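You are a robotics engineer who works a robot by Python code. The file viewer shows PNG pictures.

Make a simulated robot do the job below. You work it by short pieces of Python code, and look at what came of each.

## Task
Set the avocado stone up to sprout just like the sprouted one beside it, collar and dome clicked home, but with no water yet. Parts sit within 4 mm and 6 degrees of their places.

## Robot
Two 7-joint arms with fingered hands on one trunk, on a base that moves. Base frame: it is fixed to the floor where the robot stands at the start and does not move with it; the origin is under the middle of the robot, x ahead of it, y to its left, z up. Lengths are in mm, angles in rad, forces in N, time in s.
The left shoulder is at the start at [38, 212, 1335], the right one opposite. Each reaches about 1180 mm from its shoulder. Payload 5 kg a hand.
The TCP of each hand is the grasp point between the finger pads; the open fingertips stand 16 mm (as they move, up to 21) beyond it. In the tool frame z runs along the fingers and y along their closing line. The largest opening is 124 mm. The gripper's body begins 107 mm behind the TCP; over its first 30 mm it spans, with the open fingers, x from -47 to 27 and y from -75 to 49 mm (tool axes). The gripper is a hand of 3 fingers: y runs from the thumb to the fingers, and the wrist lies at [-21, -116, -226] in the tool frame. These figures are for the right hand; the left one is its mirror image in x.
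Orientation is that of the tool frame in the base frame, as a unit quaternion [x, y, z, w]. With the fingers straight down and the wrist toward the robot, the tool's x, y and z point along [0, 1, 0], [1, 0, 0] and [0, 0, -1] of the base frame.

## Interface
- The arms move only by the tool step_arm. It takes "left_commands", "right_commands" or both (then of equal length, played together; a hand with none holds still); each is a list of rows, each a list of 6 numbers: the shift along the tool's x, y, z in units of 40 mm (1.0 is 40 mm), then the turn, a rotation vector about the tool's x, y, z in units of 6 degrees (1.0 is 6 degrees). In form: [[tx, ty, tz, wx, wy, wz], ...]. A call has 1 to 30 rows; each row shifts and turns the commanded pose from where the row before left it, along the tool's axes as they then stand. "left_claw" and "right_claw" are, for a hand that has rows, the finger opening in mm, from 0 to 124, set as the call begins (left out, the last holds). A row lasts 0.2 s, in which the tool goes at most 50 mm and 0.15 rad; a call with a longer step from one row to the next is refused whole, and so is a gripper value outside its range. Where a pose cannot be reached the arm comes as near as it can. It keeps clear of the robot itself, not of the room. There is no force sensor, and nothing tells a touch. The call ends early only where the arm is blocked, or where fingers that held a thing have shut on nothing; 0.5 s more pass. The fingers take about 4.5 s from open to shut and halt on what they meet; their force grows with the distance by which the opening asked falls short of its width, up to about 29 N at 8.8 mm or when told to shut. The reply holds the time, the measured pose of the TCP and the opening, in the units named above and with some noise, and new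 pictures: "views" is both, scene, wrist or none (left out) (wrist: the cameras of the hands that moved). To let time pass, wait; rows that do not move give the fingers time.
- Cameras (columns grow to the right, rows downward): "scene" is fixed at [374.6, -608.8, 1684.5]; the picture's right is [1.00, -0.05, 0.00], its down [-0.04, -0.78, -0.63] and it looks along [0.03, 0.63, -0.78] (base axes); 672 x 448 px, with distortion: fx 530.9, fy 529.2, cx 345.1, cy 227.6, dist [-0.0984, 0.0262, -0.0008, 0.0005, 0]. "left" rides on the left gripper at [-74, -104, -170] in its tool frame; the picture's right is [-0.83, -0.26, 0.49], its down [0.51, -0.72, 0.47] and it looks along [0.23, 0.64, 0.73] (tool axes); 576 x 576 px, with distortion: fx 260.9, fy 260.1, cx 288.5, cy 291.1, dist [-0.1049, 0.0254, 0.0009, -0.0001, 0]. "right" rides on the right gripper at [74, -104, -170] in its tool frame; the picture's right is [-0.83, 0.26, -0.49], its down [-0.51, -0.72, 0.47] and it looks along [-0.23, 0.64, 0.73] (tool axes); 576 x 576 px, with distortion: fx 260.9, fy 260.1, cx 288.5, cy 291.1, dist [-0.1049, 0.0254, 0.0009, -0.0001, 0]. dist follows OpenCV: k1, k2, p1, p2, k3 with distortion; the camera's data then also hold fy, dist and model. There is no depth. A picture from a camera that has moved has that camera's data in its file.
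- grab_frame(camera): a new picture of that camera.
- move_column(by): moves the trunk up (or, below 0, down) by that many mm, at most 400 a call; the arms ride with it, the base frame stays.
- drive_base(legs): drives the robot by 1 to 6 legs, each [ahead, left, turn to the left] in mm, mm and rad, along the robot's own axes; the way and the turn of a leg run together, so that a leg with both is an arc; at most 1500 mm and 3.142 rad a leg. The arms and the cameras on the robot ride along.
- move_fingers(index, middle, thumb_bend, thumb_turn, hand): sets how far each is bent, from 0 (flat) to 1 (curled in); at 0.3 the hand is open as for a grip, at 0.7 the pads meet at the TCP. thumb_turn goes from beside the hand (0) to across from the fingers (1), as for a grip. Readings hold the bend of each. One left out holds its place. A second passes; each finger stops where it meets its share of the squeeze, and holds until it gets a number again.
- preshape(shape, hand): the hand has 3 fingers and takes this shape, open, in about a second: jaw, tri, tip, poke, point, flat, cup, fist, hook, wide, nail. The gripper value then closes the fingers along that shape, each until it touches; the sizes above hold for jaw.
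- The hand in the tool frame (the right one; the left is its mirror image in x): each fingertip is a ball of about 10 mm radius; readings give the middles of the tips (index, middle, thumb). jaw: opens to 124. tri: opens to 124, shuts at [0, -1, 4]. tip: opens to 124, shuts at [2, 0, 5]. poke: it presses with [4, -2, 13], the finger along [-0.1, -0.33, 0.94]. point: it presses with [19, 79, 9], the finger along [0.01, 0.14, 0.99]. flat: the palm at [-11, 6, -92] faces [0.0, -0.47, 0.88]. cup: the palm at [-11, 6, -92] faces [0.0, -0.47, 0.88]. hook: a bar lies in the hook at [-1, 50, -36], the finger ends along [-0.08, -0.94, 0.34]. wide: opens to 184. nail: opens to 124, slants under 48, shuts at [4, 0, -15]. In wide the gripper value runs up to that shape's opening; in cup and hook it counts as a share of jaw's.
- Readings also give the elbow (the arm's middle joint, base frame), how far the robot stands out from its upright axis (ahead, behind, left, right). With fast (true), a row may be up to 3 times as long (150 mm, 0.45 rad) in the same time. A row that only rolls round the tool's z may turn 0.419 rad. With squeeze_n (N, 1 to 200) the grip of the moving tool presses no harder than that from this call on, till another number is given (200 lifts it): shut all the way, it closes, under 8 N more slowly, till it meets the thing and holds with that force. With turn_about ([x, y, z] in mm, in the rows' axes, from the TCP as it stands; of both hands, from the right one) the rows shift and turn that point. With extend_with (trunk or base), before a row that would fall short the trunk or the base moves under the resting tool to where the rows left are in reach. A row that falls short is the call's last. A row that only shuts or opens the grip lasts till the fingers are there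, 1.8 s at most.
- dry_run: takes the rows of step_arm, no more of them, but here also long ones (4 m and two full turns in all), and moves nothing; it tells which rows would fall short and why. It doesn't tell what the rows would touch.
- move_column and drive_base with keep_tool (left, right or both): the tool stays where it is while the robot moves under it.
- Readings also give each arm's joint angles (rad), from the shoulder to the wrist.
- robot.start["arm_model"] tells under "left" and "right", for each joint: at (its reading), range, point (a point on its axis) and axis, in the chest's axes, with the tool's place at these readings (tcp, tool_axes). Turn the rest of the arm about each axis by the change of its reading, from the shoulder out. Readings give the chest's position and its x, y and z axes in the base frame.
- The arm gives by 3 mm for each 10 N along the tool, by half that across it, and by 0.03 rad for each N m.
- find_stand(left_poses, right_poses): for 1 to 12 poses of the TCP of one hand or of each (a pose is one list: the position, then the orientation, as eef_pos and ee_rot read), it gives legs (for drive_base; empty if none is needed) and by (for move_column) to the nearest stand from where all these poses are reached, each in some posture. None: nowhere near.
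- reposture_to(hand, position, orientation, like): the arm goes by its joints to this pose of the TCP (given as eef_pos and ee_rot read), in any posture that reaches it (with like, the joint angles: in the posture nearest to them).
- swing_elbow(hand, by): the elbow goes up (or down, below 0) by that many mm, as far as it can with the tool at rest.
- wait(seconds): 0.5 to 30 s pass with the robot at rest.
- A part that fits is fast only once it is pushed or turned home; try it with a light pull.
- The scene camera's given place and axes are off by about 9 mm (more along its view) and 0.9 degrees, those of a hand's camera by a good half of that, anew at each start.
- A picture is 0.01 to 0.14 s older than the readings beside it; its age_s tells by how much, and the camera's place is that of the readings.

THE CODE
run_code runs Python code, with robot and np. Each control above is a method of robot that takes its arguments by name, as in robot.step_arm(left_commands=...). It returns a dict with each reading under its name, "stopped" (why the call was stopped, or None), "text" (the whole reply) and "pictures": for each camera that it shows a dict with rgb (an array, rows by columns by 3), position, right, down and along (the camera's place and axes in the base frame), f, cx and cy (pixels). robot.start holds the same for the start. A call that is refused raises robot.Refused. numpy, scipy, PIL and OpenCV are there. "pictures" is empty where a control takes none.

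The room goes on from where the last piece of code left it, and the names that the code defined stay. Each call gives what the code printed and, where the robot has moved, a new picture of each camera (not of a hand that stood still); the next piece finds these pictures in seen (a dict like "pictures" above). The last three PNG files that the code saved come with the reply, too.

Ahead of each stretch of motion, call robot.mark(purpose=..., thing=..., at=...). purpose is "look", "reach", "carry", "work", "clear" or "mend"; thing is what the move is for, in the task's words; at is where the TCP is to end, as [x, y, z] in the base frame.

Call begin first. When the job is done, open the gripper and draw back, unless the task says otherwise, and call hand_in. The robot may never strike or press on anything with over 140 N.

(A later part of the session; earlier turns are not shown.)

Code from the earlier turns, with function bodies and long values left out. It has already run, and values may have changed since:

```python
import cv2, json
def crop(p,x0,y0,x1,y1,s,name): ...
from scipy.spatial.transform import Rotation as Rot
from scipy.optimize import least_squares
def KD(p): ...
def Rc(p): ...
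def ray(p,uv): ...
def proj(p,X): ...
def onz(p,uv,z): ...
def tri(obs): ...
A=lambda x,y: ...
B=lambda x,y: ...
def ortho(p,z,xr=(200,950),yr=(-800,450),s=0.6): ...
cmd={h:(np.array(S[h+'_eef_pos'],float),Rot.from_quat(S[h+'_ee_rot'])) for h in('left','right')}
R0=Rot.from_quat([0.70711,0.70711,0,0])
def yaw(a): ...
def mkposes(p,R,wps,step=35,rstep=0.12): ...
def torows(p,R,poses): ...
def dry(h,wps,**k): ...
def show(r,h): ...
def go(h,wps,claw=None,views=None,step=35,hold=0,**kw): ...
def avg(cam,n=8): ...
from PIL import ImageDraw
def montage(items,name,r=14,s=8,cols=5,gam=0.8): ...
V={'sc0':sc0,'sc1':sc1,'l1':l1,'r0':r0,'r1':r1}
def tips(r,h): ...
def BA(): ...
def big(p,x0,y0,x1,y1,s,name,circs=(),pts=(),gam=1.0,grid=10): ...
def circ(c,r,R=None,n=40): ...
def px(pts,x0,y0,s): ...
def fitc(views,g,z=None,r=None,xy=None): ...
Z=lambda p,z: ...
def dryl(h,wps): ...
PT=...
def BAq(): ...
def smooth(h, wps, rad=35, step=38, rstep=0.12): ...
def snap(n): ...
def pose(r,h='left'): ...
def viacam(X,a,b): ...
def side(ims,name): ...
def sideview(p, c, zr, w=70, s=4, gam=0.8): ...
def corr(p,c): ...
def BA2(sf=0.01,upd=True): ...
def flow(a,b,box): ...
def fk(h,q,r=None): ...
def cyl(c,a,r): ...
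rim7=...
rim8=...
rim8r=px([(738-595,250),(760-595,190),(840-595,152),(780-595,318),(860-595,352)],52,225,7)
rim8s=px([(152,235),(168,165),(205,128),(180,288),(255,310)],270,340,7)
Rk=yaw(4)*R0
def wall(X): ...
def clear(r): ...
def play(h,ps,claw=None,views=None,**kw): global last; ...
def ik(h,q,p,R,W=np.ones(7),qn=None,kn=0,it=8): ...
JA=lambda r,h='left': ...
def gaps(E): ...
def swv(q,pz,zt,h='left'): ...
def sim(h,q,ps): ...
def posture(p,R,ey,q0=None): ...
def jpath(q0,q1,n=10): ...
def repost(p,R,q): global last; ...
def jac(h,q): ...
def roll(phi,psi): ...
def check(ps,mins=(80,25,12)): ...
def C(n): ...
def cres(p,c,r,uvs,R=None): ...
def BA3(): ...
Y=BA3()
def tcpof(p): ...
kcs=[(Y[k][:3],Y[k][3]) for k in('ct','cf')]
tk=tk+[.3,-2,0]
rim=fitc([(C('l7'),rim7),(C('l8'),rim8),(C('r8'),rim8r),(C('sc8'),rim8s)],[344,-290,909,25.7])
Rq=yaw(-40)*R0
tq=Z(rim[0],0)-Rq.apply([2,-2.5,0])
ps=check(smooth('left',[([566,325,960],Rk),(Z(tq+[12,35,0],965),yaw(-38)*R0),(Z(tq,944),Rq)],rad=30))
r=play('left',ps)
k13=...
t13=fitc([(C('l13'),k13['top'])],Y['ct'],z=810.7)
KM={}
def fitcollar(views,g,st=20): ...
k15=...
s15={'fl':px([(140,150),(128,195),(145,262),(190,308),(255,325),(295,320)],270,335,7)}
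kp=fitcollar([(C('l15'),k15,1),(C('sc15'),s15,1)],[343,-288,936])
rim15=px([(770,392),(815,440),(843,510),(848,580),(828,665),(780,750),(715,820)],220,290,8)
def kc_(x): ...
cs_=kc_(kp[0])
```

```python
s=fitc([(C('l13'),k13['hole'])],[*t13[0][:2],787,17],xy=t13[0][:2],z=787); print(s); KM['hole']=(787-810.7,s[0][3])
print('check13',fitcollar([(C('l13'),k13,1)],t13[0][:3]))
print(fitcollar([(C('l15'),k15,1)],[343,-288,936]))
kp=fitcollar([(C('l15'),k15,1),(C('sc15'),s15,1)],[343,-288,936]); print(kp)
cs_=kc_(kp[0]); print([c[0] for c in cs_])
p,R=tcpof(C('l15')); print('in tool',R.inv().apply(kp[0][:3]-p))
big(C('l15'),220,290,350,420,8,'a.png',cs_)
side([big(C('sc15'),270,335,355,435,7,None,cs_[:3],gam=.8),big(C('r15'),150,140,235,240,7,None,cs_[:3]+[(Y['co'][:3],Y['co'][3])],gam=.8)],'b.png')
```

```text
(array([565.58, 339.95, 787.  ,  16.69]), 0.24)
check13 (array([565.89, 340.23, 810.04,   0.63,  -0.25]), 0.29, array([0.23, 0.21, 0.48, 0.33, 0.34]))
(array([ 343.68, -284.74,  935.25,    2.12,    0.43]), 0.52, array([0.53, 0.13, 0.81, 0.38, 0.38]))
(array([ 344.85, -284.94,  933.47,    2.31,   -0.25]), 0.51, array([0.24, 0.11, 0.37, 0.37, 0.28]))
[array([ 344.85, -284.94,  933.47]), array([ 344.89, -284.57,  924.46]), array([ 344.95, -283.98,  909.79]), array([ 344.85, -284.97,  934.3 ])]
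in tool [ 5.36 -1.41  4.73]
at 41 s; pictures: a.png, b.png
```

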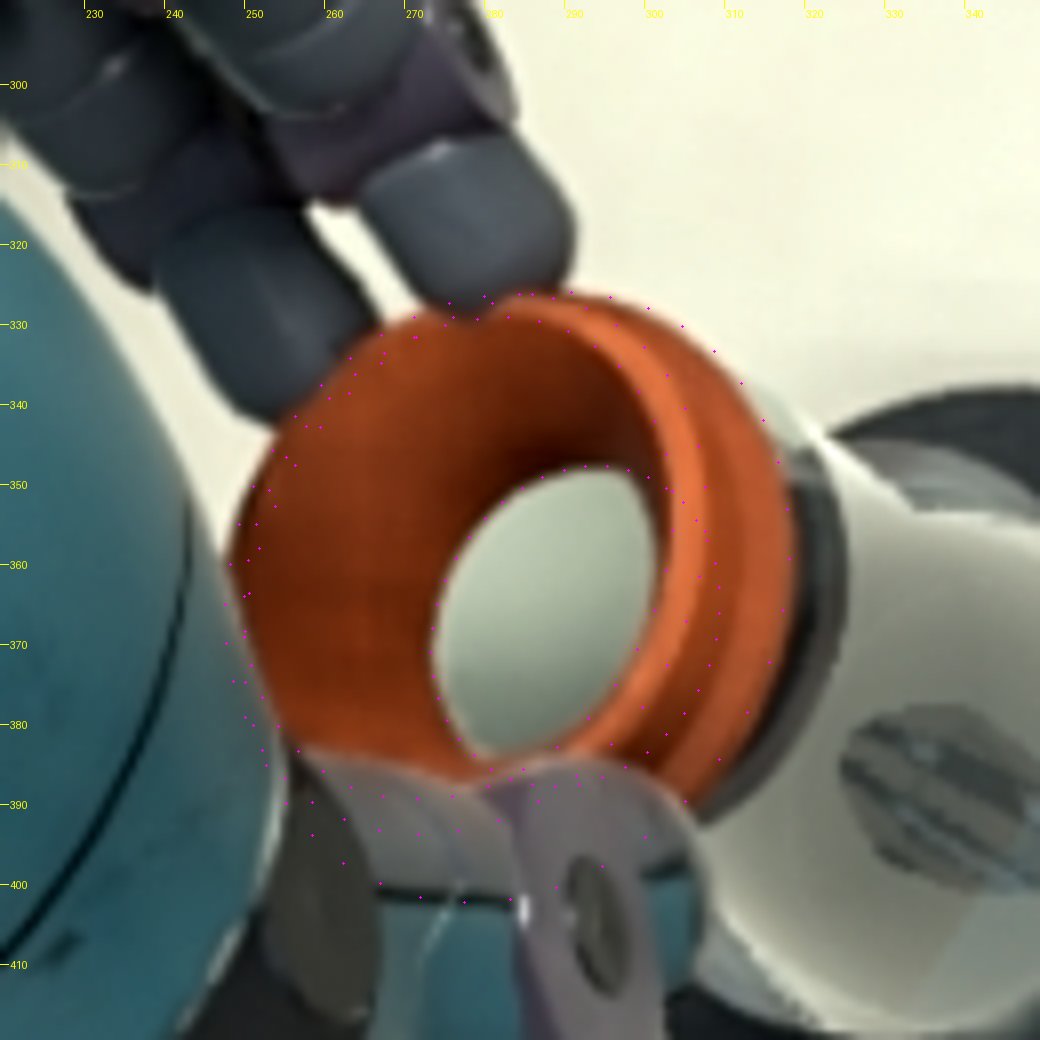

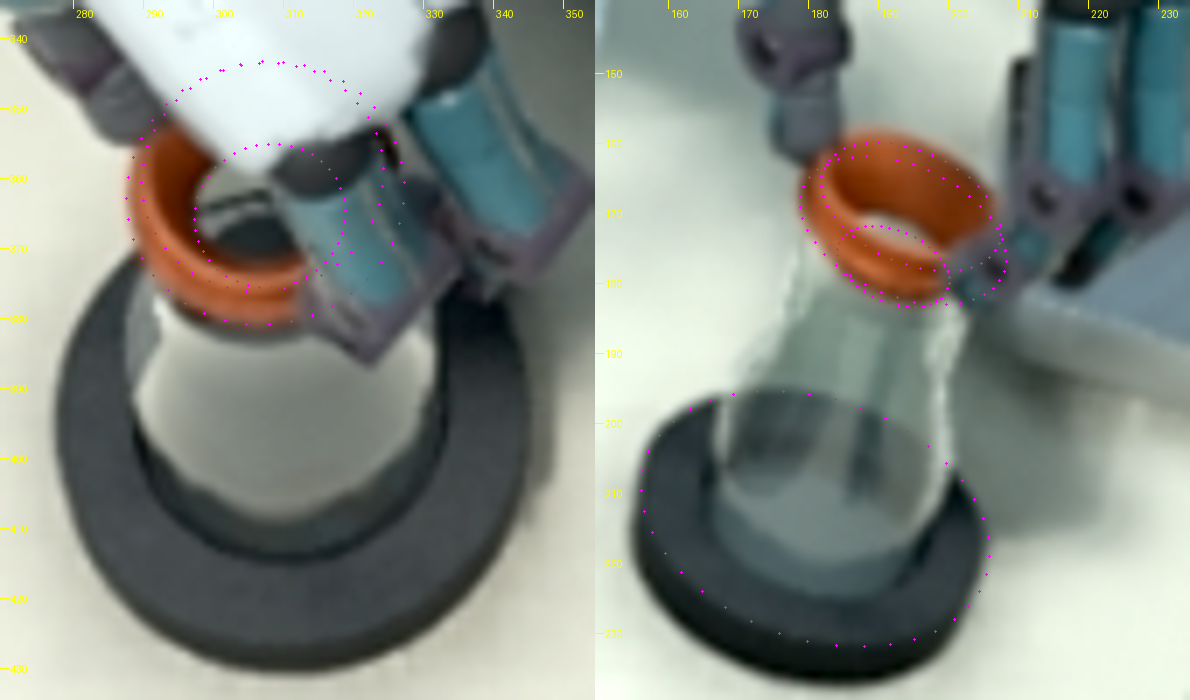

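```python
cmd['left']=(cmd['left'][0]+[0,0,-4.5],cmd['left'][1])
Rq2=Rot.from_euler('x',-2,degrees=True)*Rq; tq2=tq+[-1.5,-3.3,0]
r=go('left',[(Z(tq2,938.5),Rq2,2),(Z(tq2,928),Rq2,3.5)])
snap('16'); print(tcpof(C('l16'))[0])
def kvia(x,a,b):
    Rr=Rot.from_matrix(Rc(C(b)).T@Rc(C(a))); ax=(Rr*Rot.from_rotvec(np.radians([x[3],x[4],0]))).apply([0,0,1]); return np.r_[viacam(x[:3],a,b),np.degrees([-ax[1],ax[0]])]
k16=kvia(kp[0],'l15','l16'); print(k16)
big(C('l16'),220,290,350,420,8,'a.png',kc_(k16)[:3]+[(rim[0][:3],rim[0][3])])
side([big(C('sc16'),270,335,355,435,7,None,[],gam=.8),big(C('r16'),150,140,235,240,7,None,[],gam=.8)],'b.png')
```

```text
t 42.8 stopped None
  eef_pos [339.3, -293.4, 929.5]
  ee_rot [0.906, 0.423, -0.005, 0.015]
  width 42.5
  bend [0.57, 0.56, 0.57, 1.0]
  fingertips [[-8.1, 29.4, 5.1], [16.4, 30.7, 5.1], [-0.5, -34.7, 3.1]]
  joint angles [0.569, 0.236, -0.665, 2.238, 0.342, -1.609, 0.199]
  elbow [35.6, 83.2, 890.2]
  err [-2.86  0.89  1.5 ] [ 0.2  -0.21  0.06] chest [-141.7, -215.6, 1340.9]
[ 340.09 -291.98  929.23]
[ 342.48 -287.11  924.37    0.3    -0.29]
at 43 s; pictures: scene, left, a.png, b.png
```

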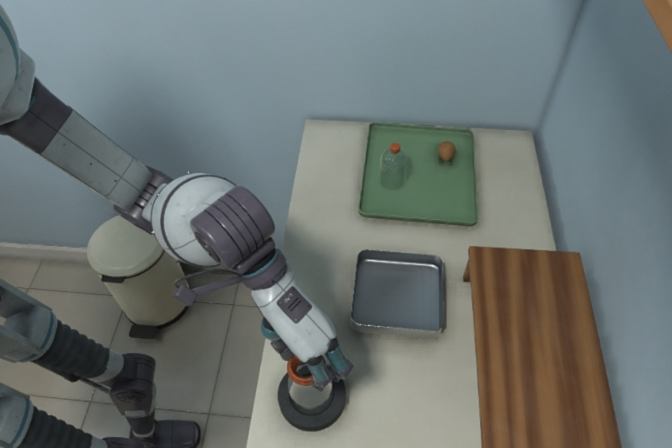

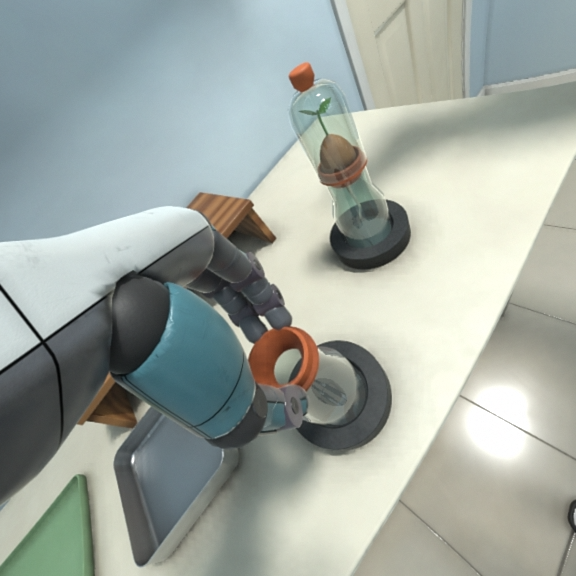

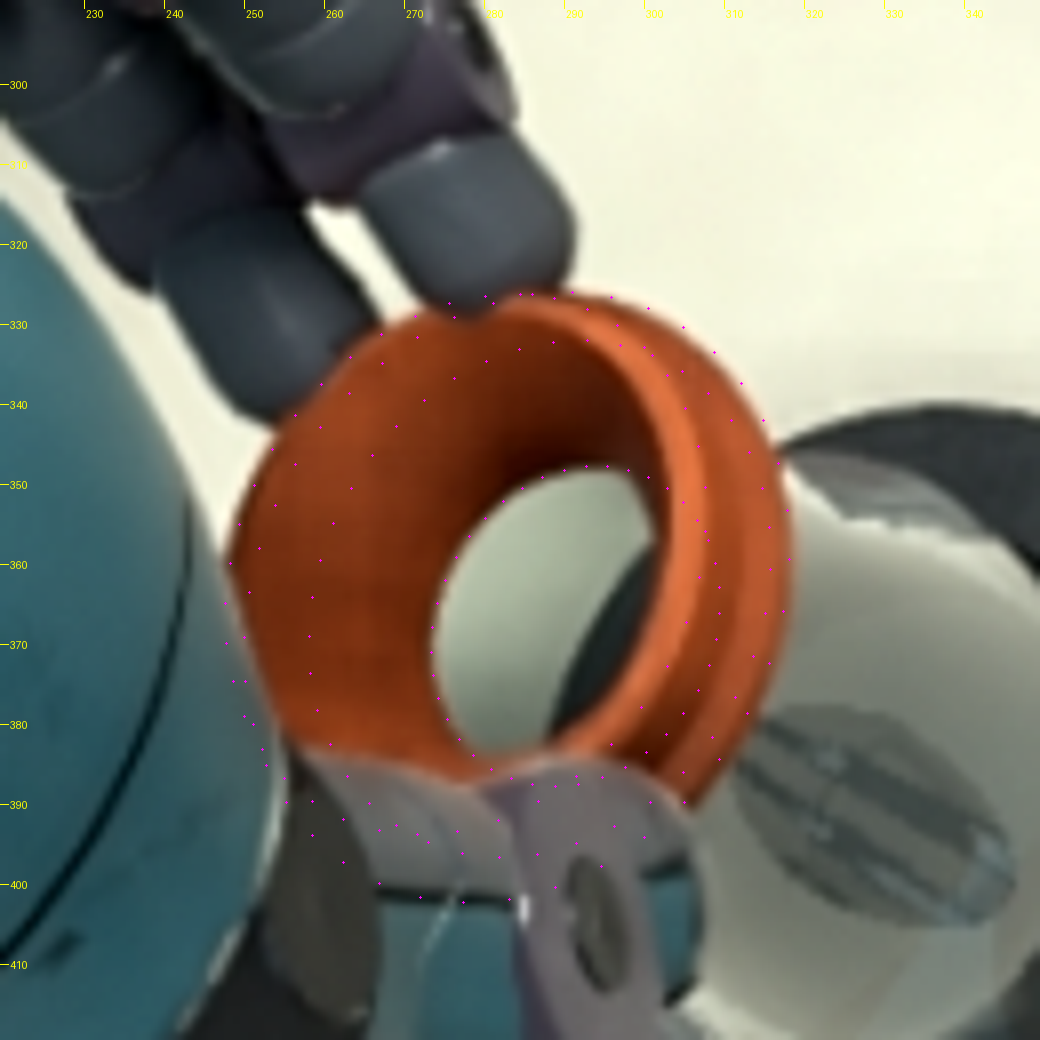

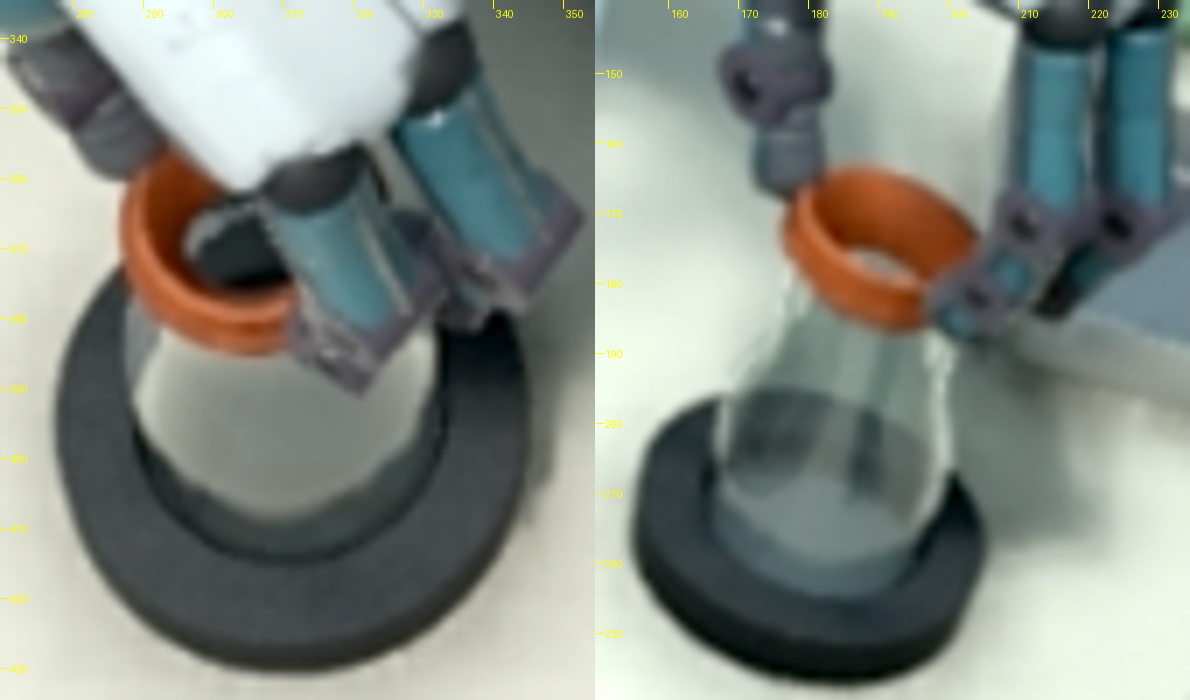

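```python
LM=[PT['mk']+[0,0,-8],[*PT['mk'][:2],982],[*PT['mk'][:2],930],[440,-470,795],[350,-490,795],PT['sFR'],[590,-490,790],[790,-525,881],[293,-262,800],[300,-328,800],[355,-345,805],[440,-150,815],[455,0,815],[650,-60,790],[470,100,795]]
def relpose(a,b):
    A_=C(a); X=[];U=[]
    for P in LM:
        u,v=proj(A_,P)[0]
        if not(26<u<550 and 26<v<550) or (u<322 and v>200 and v<465 and v<u*.6+310): continue
        i,j=int(u),int(v); f=flow(a,b,(i-13,j-13,i+14,j+14))
        if f[2]>.93: X.append(P); U.append([u+f[0],v+f[1]])
    s=least_squares(lambda d:(proj(corr(A_,d),X)-U).ravel(),np.zeros(6),loss='soft_l1',f_scale=.2)
    p0,R0_=tcpof(A_); p1,R1_=tcpof(corr(A_,s.x)); print(b,'vs',a,'n',len(X),'tcp moved',p1-p0,'turn',np.degrees((R1_*R0_.inv()).as_rotvec()),'rms %.2f'%np.sqrt(np.mean(s.fun**2)))
robot.mark(purpose='work',thing='collar',at=list(Z(tq2,922)))
tq2=tq2+[.6,-.6,0]
r=go('left',[(Z(tq2,920),Rq2,2)])
snap('17'); print(tcpof(C('l17'))[0]); relpose('l16','l17')
print('collar in hand',flow('l16','l17',(268,330,296,362)),'right cam collar',flow('r16','r17',(176,163,198,188)),'model',flow('r16','r17',(190,220,275,325)),'scene',flow('sc16','sc17',(287,366,310,386)))
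side([big(C('l16'),230,295,330,410,6,None),big(C('l17'),230,295,330,410,6,None)],'a.png')
side([big(C('sc17'),270,335,355,435,7,None,[],gam=.8),big(C('r17'),150,140,235,240,7,None,[],gam=.8)],'b.png')
```

```text
t 44.1 stopped None
  eef_pos [340.8, -295.3, 925.2]
  ee_rot [0.906, 0.422, -0.004, 0.015]
  width 42.5
  bend [0.57, 0.56, 0.57, 1.0]
  fingertips [[-8.1, 29.4, 5.1], [16.4, 30.7, 5.1], [-0.5, -34.7, 3.1]]
  joint angles [0.564, 0.237, -0.667, 2.229, 0.339, -1.597, 0.197]
  elbow [37.0, 83.1, 890.8]
  err [-1.96 -0.41  5.2 ] [ 0.25 -0.31 -0.04] chest [-142.1, -215.8, 1339.8]
[ 339.72 -294.92  923.91]
l17 vs l16 n 10 tcp moved [ 0.93 -0.63 -4.2 ] turn [-0.06 -0.13 -0.03] rms 0.20
collar in hand [-0.58  0.23  0.99] right cam collar [0.4  1.55 0.95] model [0.21 0.03 1.  ] scene [0.39 0.83 0.93]
at 44 s; pictures: scene, left, a.png, b.png
```

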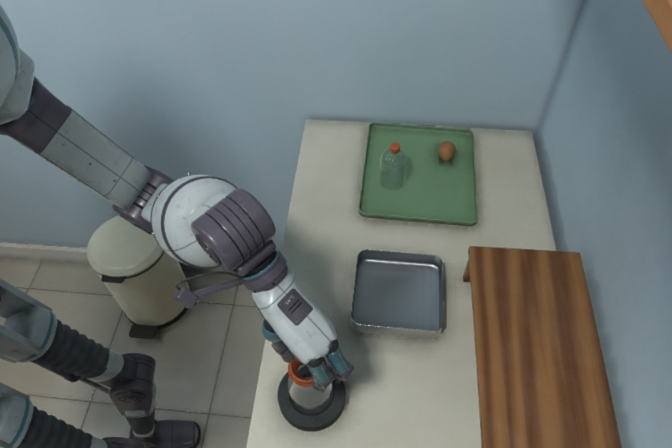

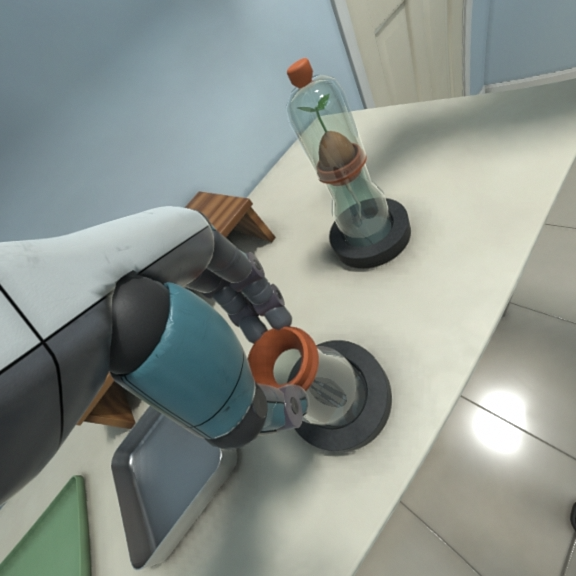

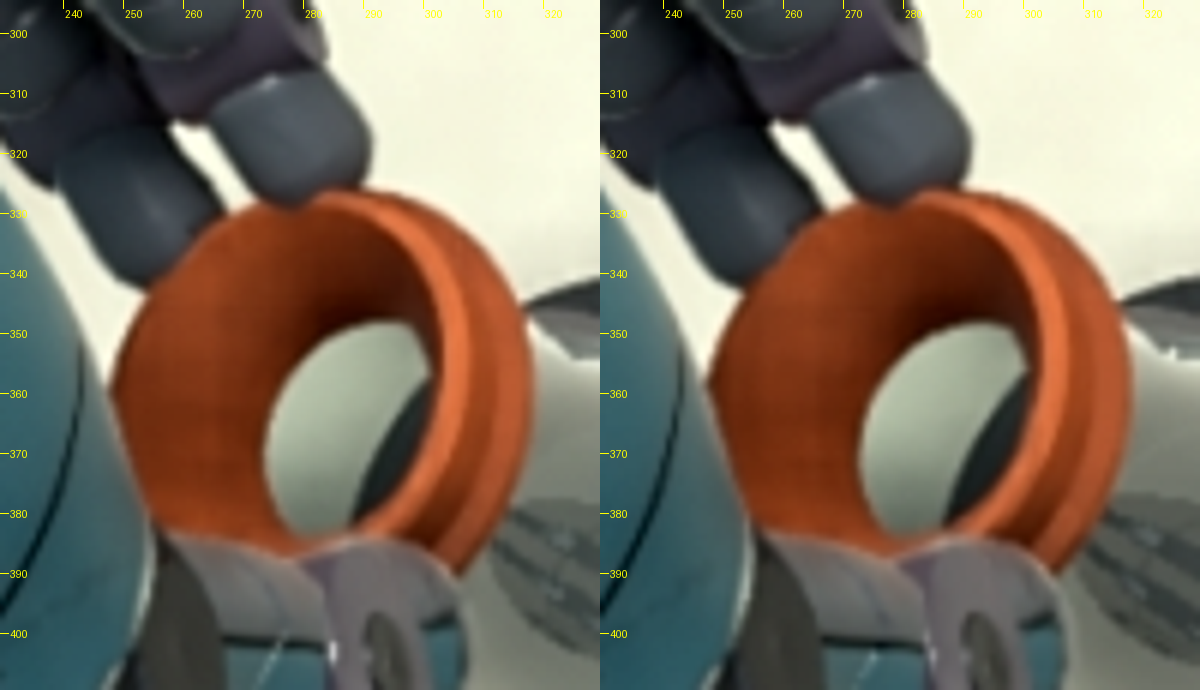

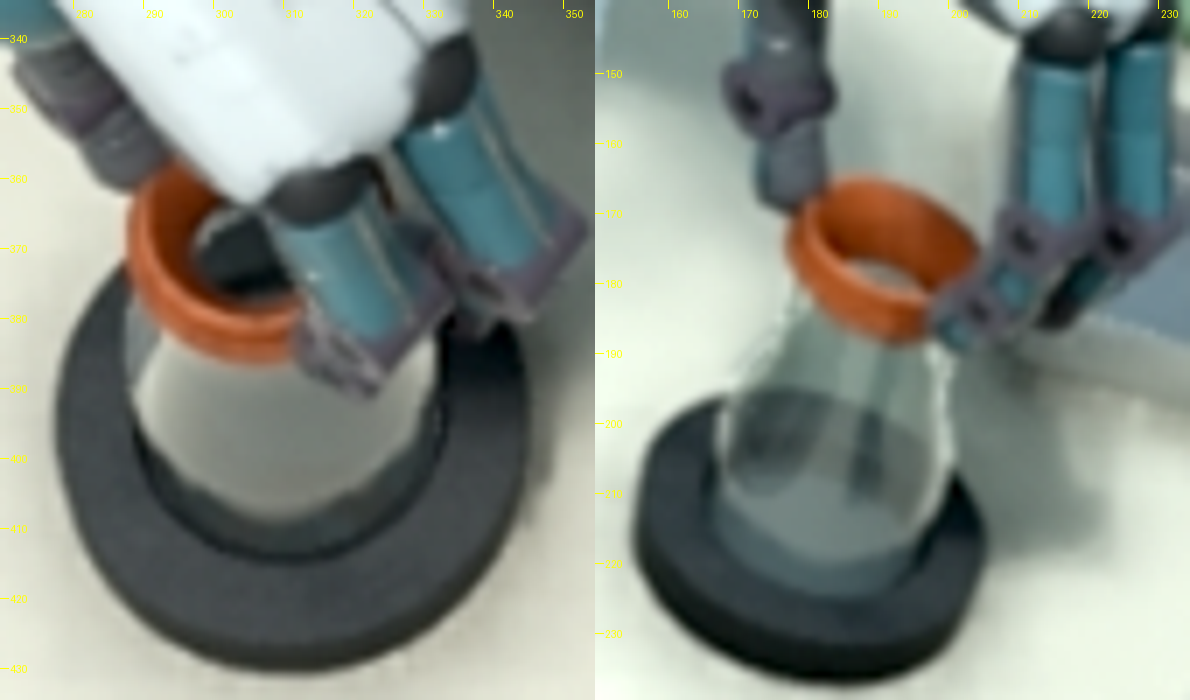

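```python
r=go('left',[(Z(tq2,915),Rq2,2)])
snap('18'); print(tcpof(C('l18'))[0]); relpose('l17','l18')
def kflow(a,b): print('collar in hand',flow('l'+a,'l'+b,(268,330,296,362)),'right cam collar',flow('r'+a,'r'+b,(176,163,198,188)),'model',flow('r'+a,'r'+b,(190,220,275,325)),'scene',flow('sc'+a,'sc'+b,(287,366,310,386)))
kflow('17','18')
side([big(C('l17'),230,295,330,410,6,None),big(C('l18'),230,295,330,410,6,None)],'a.png')
side([big(C('sc18'),270,335,355,435,7,None,[],gam=.8),big(C('r18'),150,140,235,240,7,None,[],gam=.8)],'b.png')
```

```text
t 44.9 stopped None
  eef_pos [340.7, -295.5, 924.8]
  ee_rot [0.906, 0.422, -0.004, 0.015]
  width 42.9
  bend [0.57, 0.56, 0.56, 1.0]
  fingertips [[-8.1, 29.4, 5.1], [16.4, 30.7, 5.1], [-0.5, -34.7, 3.1]]
  joint angles [0.564, 0.237, -0.668, 2.229, 0.337, -1.595, 0.195]
  elbow [37.0, 83.1, 890.8]
  err [-2.06 -0.61  9.8 ] [ 0.25 -0.31 -0.04] chest [-143.1, -216.3, 1341.9]
[ 340.52 -293.65  925.07]
l18 vs l17 n 12 tcp moved [-0.18 -0.16 -0.53] turn [-0.07 -0.11  0.04] rms 0.16
collar in hand [-0.22 -0.04  1.  ] right cam collar [0.05 0.07 0.99] model [0.22 0.18 1.  ] scene [-0.06  0.11  1.  ]
at 45 s; pictures: scene, a.png, b.png
```

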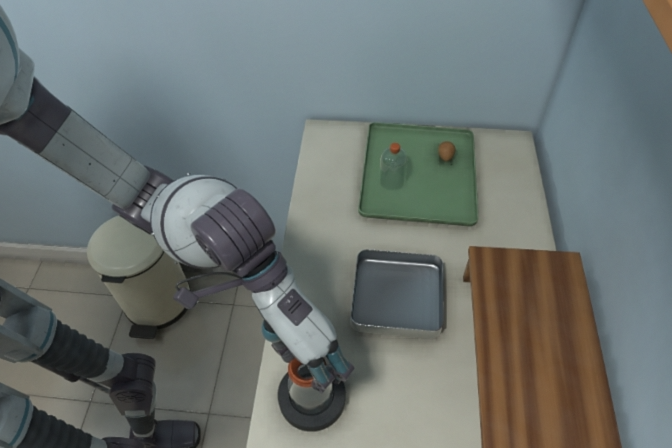

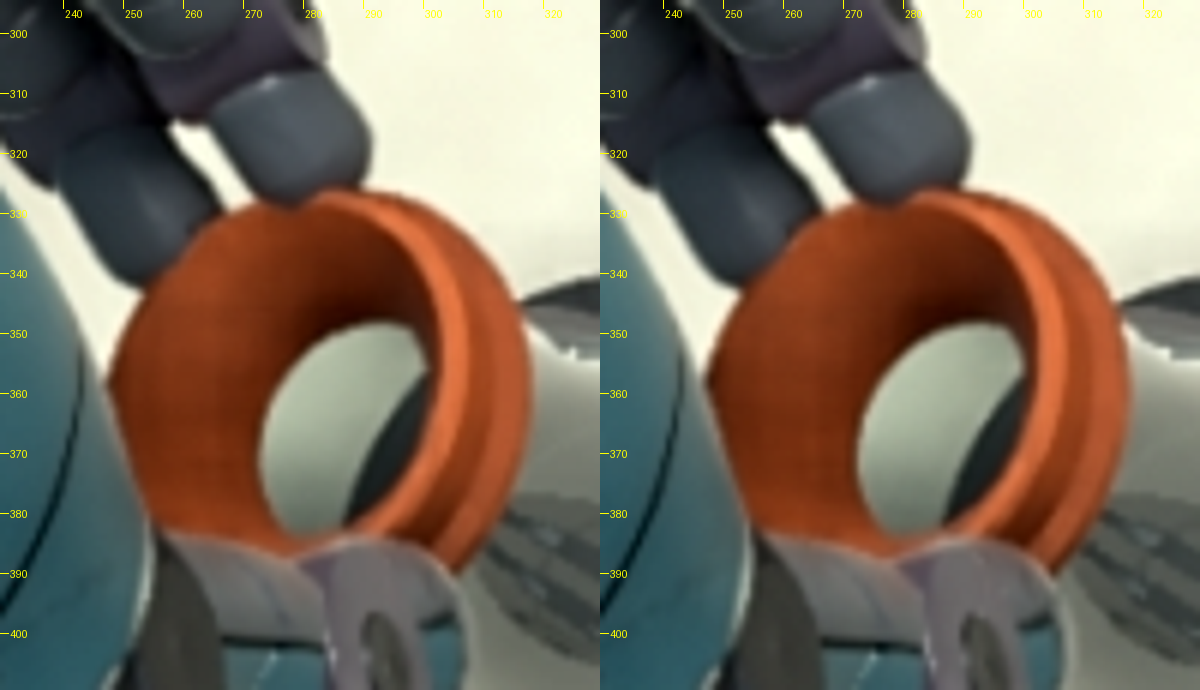

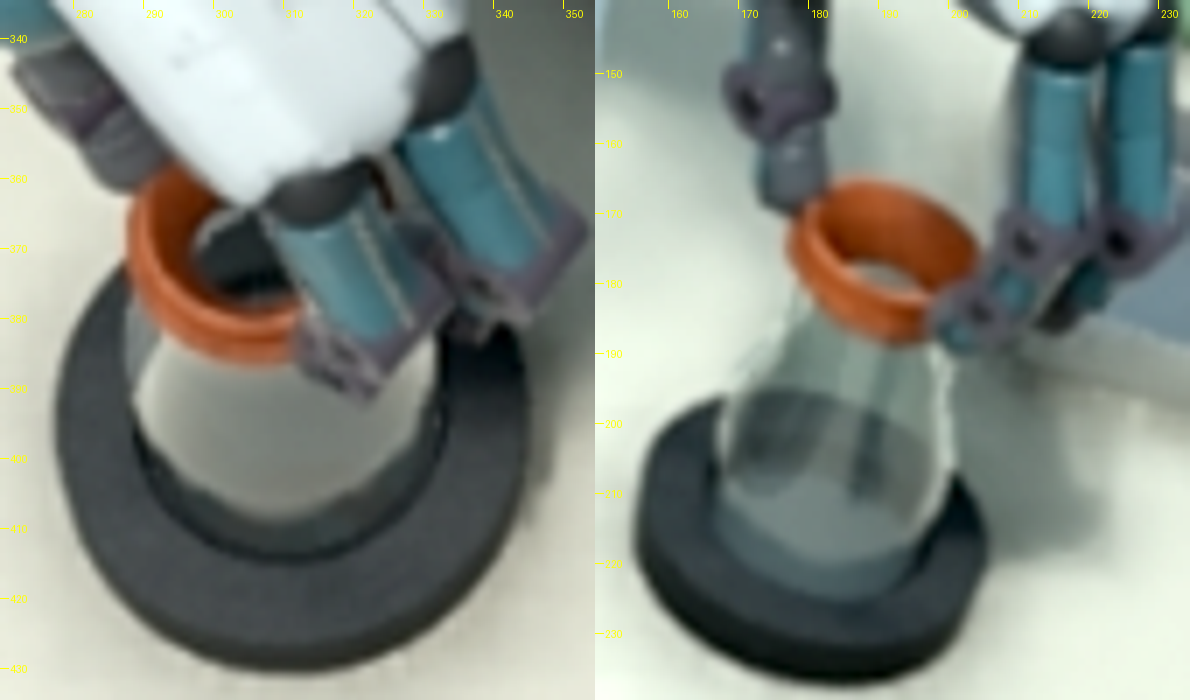

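```python
robot.mark(purpose='work',thing='collar',at=list(Z(tq2,929.5)))
r=go('left',[(Z(tq2,929.5),Rq2,4)])
snap('19'); relpose('l18','l19'); kflow('18','19')
print('vase in hand cam',flow('l18','l19',(318,346,345,360)),'coaster',flow('l18','l19',(360,400,398,450)),'vase in right',flow('r18','r19',(166,203,202,222)))
side([big(C('l18'),270,320,400,460,4.5,None,gam=.7),big(C('l19'),270,320,400,460,4.5,None,gam=.7)],'a.png')
side([big(C('r18'),150,140,235,240,7,None,[],gam=.7),big(C('r19'),150,140,235,240,7,None,[],gam=.7)],'b.png')
side([big(C('sc18'),270,335,355,435,7,None,[],gam=.7),big(C('sc19'),270,335,355,435,7,None,[],gam=.7)],'c.png')
```

```text
t 46.1 stopped None
  eef_pos [340.5, -294.4, 929.1]
  ee_rot [0.906, 0.422, -0.006, 0.015]
  width 42.8
  bend [0.57, 0.56, 0.57, 1.0]
  fingertips [[-8.1, 29.4, 5.1], [16.4, 30.7, 5.1], [-0.5, -34.7, 3.1]]
  joint angles [0.572, 0.234, -0.665, 2.236, 0.342, -1.613, 0.199]
  elbow [40.7, 80.9, 893.9]
  err [-2.26  0.49 -0.4 ] [ 0.15 -0.1  -0.05] chest [-142.3, -216.5, 1341.1]
l19 vs l18 n 10 tcp moved [0.46 0.12 6.22] turn [ 0.15  0.25 -0.03] rms 0.46
collar in hand [0.64 0.01 0.99] right cam collar [-0.09 -1.93  0.99] model [-0.7   0.11  1.  ] scene [-0.01 -1.18  0.97]
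vase in hand cam [ 0.18 -0.81  0.97] coaster [0.84 0.52 1.  ] vase in right [-0.38 -0.43  0.95]
at 46 s; pictures: scene, left, a.png, b.png, c.png
```

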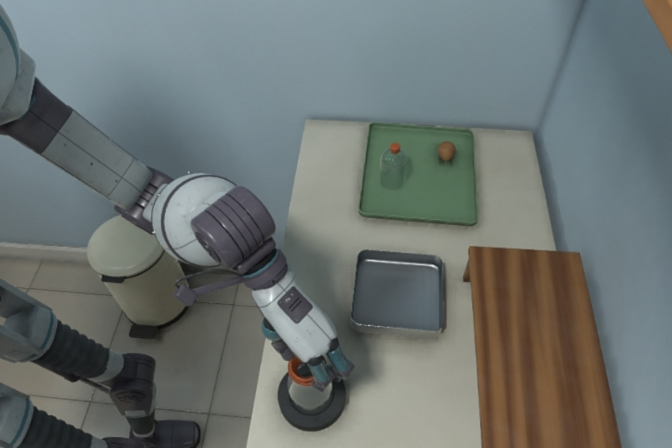

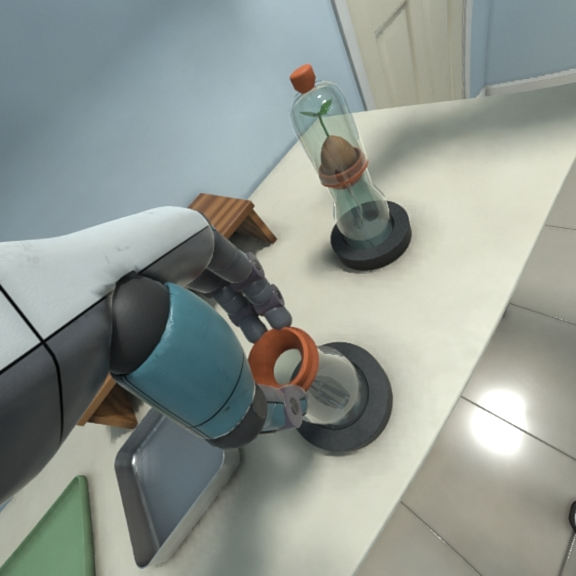

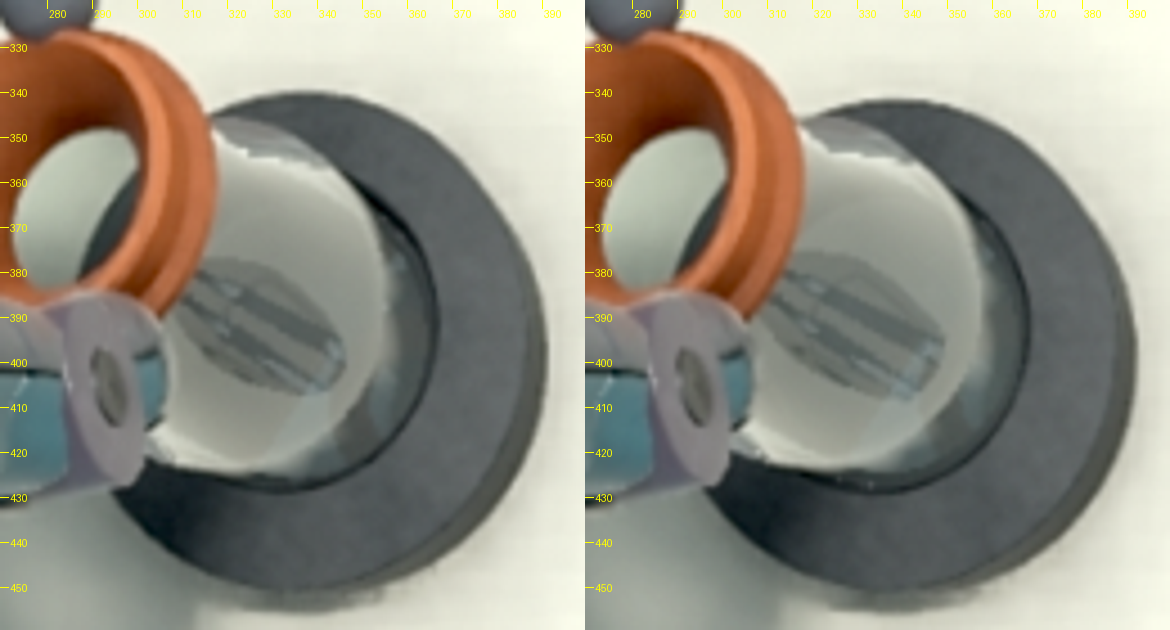

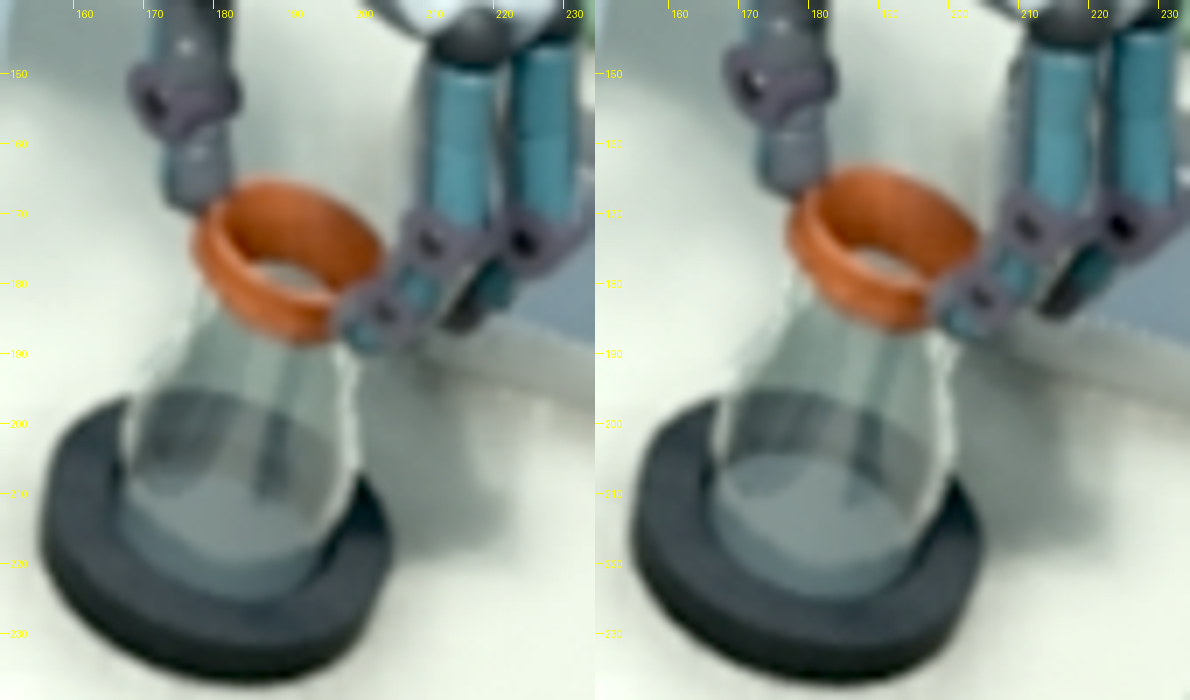

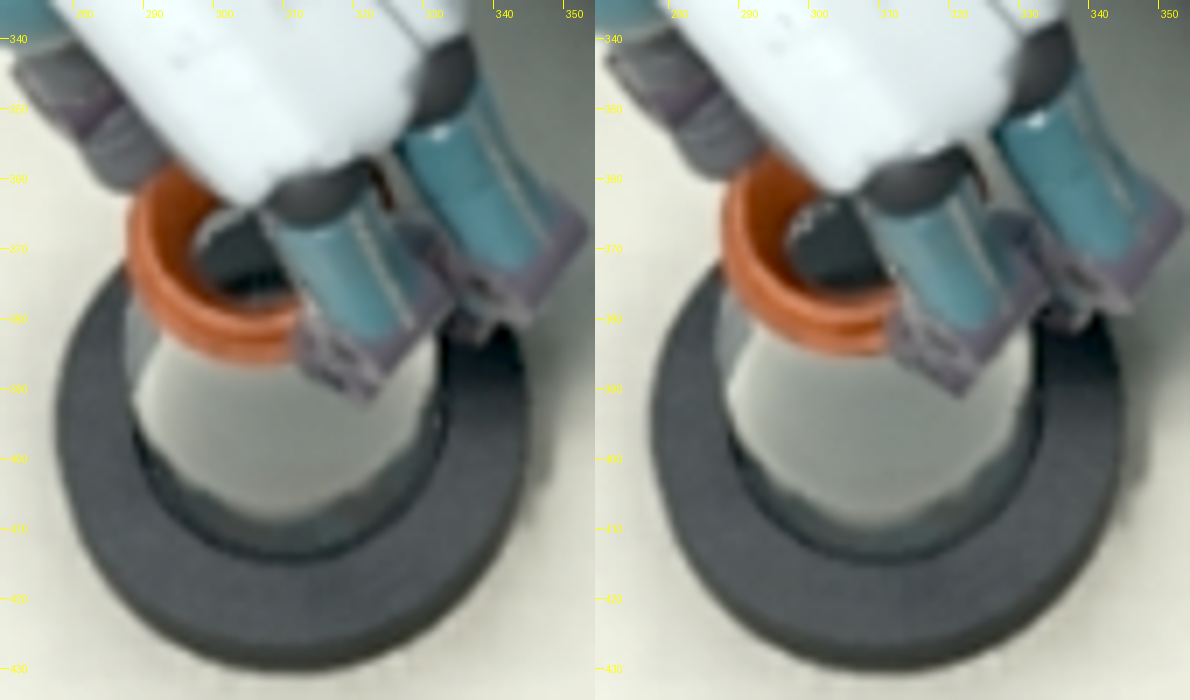

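```python
relpose('l16','l19'); kflow('16','19')
print('vase in hand cam',flow('l16','l19',(318,346,345,360)),flow('l16','l19',(303,414,330,428)),'coaster',flow('l16','l19',(360,400,398,450)))
side([big(C('l16'),295,330,375,440,7,None,gam=.7),big(C('l19'),295,330,375,440,7,None,gam=.7)],'a.png')
side([big(C('r'+k),160,180,210,235,8,None,[],gam=.7) for k in('16','18','19')],'b.png')
print('expected shift of shoulder for 4.5 mm lift',proj(C('l19'),[[343,-324,849.5]])-proj(C('l19'),[[343,-324,845]]))
```

```text
l19 vs l16 n 12 tcp moved [ 1.25 -0.58  1.34] turn [-0.02 -0.04 -0.05] rms 0.48
collar in hand [-0.15  0.08  1.  ] right cam collar [ 0.42 -0.22  0.97] model [-0.22  0.04  1.  ] scene [ 0.4  -0.29  0.93]
vase in hand cam [-0.35 -0.65  0.95] [-0.35  0.16  0.99] coaster [0.78 1.55 1.  ]
expected shift of shoulder for 4.5 mm lift [[-1.58 -1.46]]
at 46 s; pictures: a.png, b.png
```

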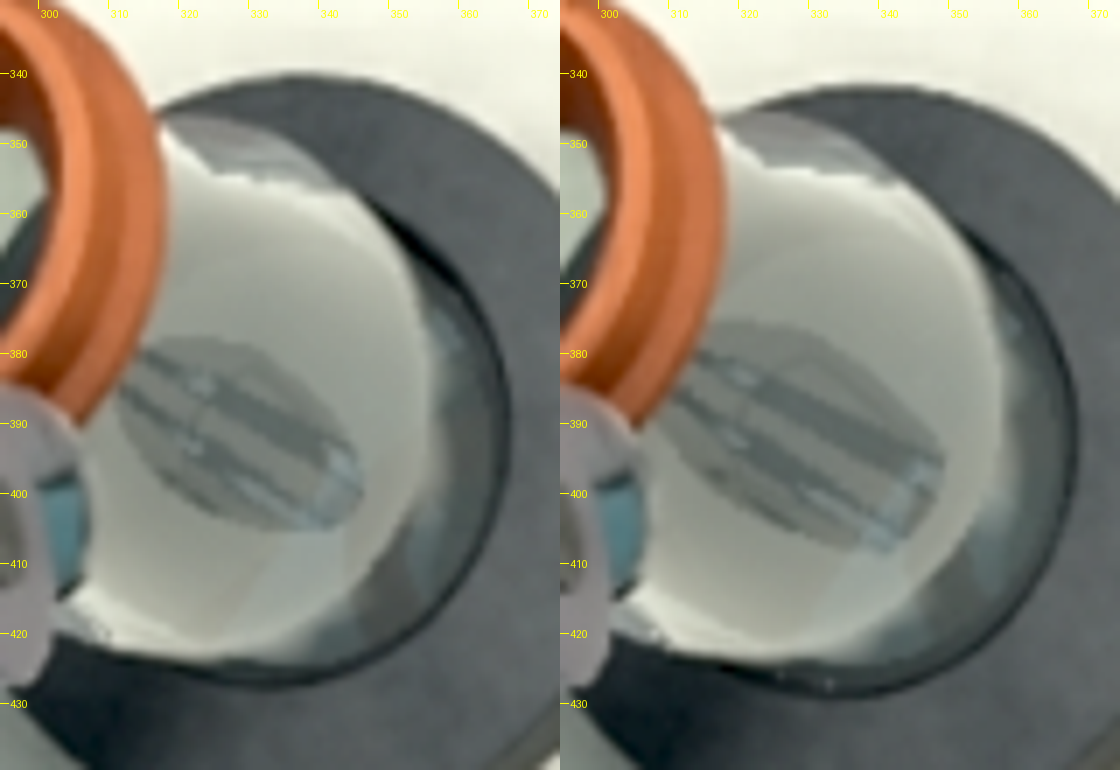

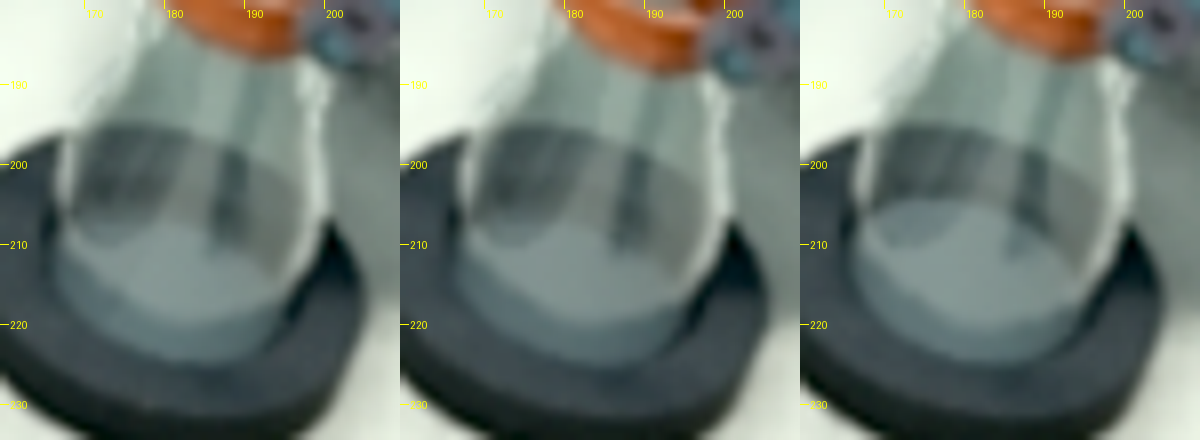

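```python
robot.mark(purpose='work',thing='collar',at=list(Z(tq2,924)))
r=go('left',[(Z(tq2+[-.5,0,0],923),Rq2,2.2)])
robot.mark(purpose='clear',thing='collar',at=list(Z(tq2,965)))
r=play('left',[cmd['left']],claw=66)
snap('20')
r=go('left',[(Z(tq2,965),Rq2,21)])
snap('21')
big(C('l21'),250,310,410,470,6,'a.png',[(Y['co'][:3],Y['co'][3])])
def edgepts(p,c,rmax,n=48,ang=None):
    a=p['rgb'].astype(float); g=(a[...,0]-a[...,1])/(a[...,0]+a[...,1]+8); g=g.astype(np.float32); out=[]
    for t in np.linspace(0,2*np.pi,n,endpoint=False):
        rr=np.arange(0,rmax,.1); u=(c[0]+rr*np.cos(t)).astype(np.float32); v=(c[1]+rr*np.sin(t)).astype(np.float32)
        s=cv2.remap(g,u[None],v[None],cv2.INTER_LINEAR)[0]; k=np.argmax(s<.03)
        if k<25 or k>len(s)-21: continue
        th=(s[k-22]+s[k+20])/2; k2=k-22+np.argmax(s[k-22:]<th); out.append((u[k2],v[k2]))
    return np.array(out)
SE={v:edgepts(V[v],proj(C(v),[676,277,808])[0],45) for v in('l1','l12','l13','l14','l9','l11','sc12')}
ims=[]
for v,e in SE.items():
    c=e.mean(0).astype(int); im=big(C(v),c[0]-35,c[1]-35,c[0]+35,c[1]+35,4,None,grid=0); d=ImageDraw.Draw(im)
    for u,w in e: x,y=(u-c[0]+35.5)*4,(w-c[1]+35.5)*4; d.point([x,y],fill='blue')
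    ims.append(im)
side(ims[:4],'b.png'); side(ims[4:],'c.png')
```

```text
t 47.1 stopped None
  eef_pos [339.5, -295.1, 924.8]
  ee_rot [0.906, 0.422, -0.006, 0.015]
  width 42.8
  bend [0.57, 0.56, 0.57, 1.0]
  fingertips [[-8.1, 29.4, 5.1], [16.4, 30.7, 5.1], [-0.5, -34.7, 3.1]]
  joint angles [0.565, 0.236, -0.668, 2.231, 0.339, -1.6, 0.197]
  elbow [35.4, 84.9, 890.7]
  err [-2.76 -0.21  1.8 ] [ 0.15 -0.1  -0.05] chest [-142.6, -216.6, 1341.2]
t 48.7 stopped None
  eef_pos [338.8, -294.2, 925.2]
  ee_rot [0.906, 0.422, -0.006, 0.015]
  width 66.0
  bend [0.49, 0.49, 0.49, 1.0]
  fingertips [[-8.3, 43.3, 4.9], [16.1, 42.7, 5.0], [0.4, -43.9, 3.6]]
  joint angles [0.564, 0.236, -0.668, 2.231, 0.339, -1.6, 0.197]
  elbow [36.3, 88.0, 890.4]
  err [-3.46  0.69  2.2 ] [ 0.15 -0.1  -0.05] chest [-142.5, -216.4, 1341.2]
t 49.8 stopped None
  eef_pos [340.6, -296.0, 965.5]
  ee_rot [0.906, 0.422, -0.006, 0.015]
  width 65.9
  bend [0.49, 0.49, 0.49, 1.0]
  fingertips [[-8.3, 43.3, 4.9], [16.1, 42.7, 5.0], [0.4, -43.9, 3.6]]
  joint angles [0.641, 0.227, -0.672, 2.267, 0.38, -1.689, 0.246]
  elbow [68.6, 76.5, 902.3]
  err [-2.16 -1.11  0.5 ] [ 0.15 -0.1  -0.05] chest [-142.3, -216.1, 1341.3]
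at 50 s; pictures: scene, left, a.png, b.png, c.png
```

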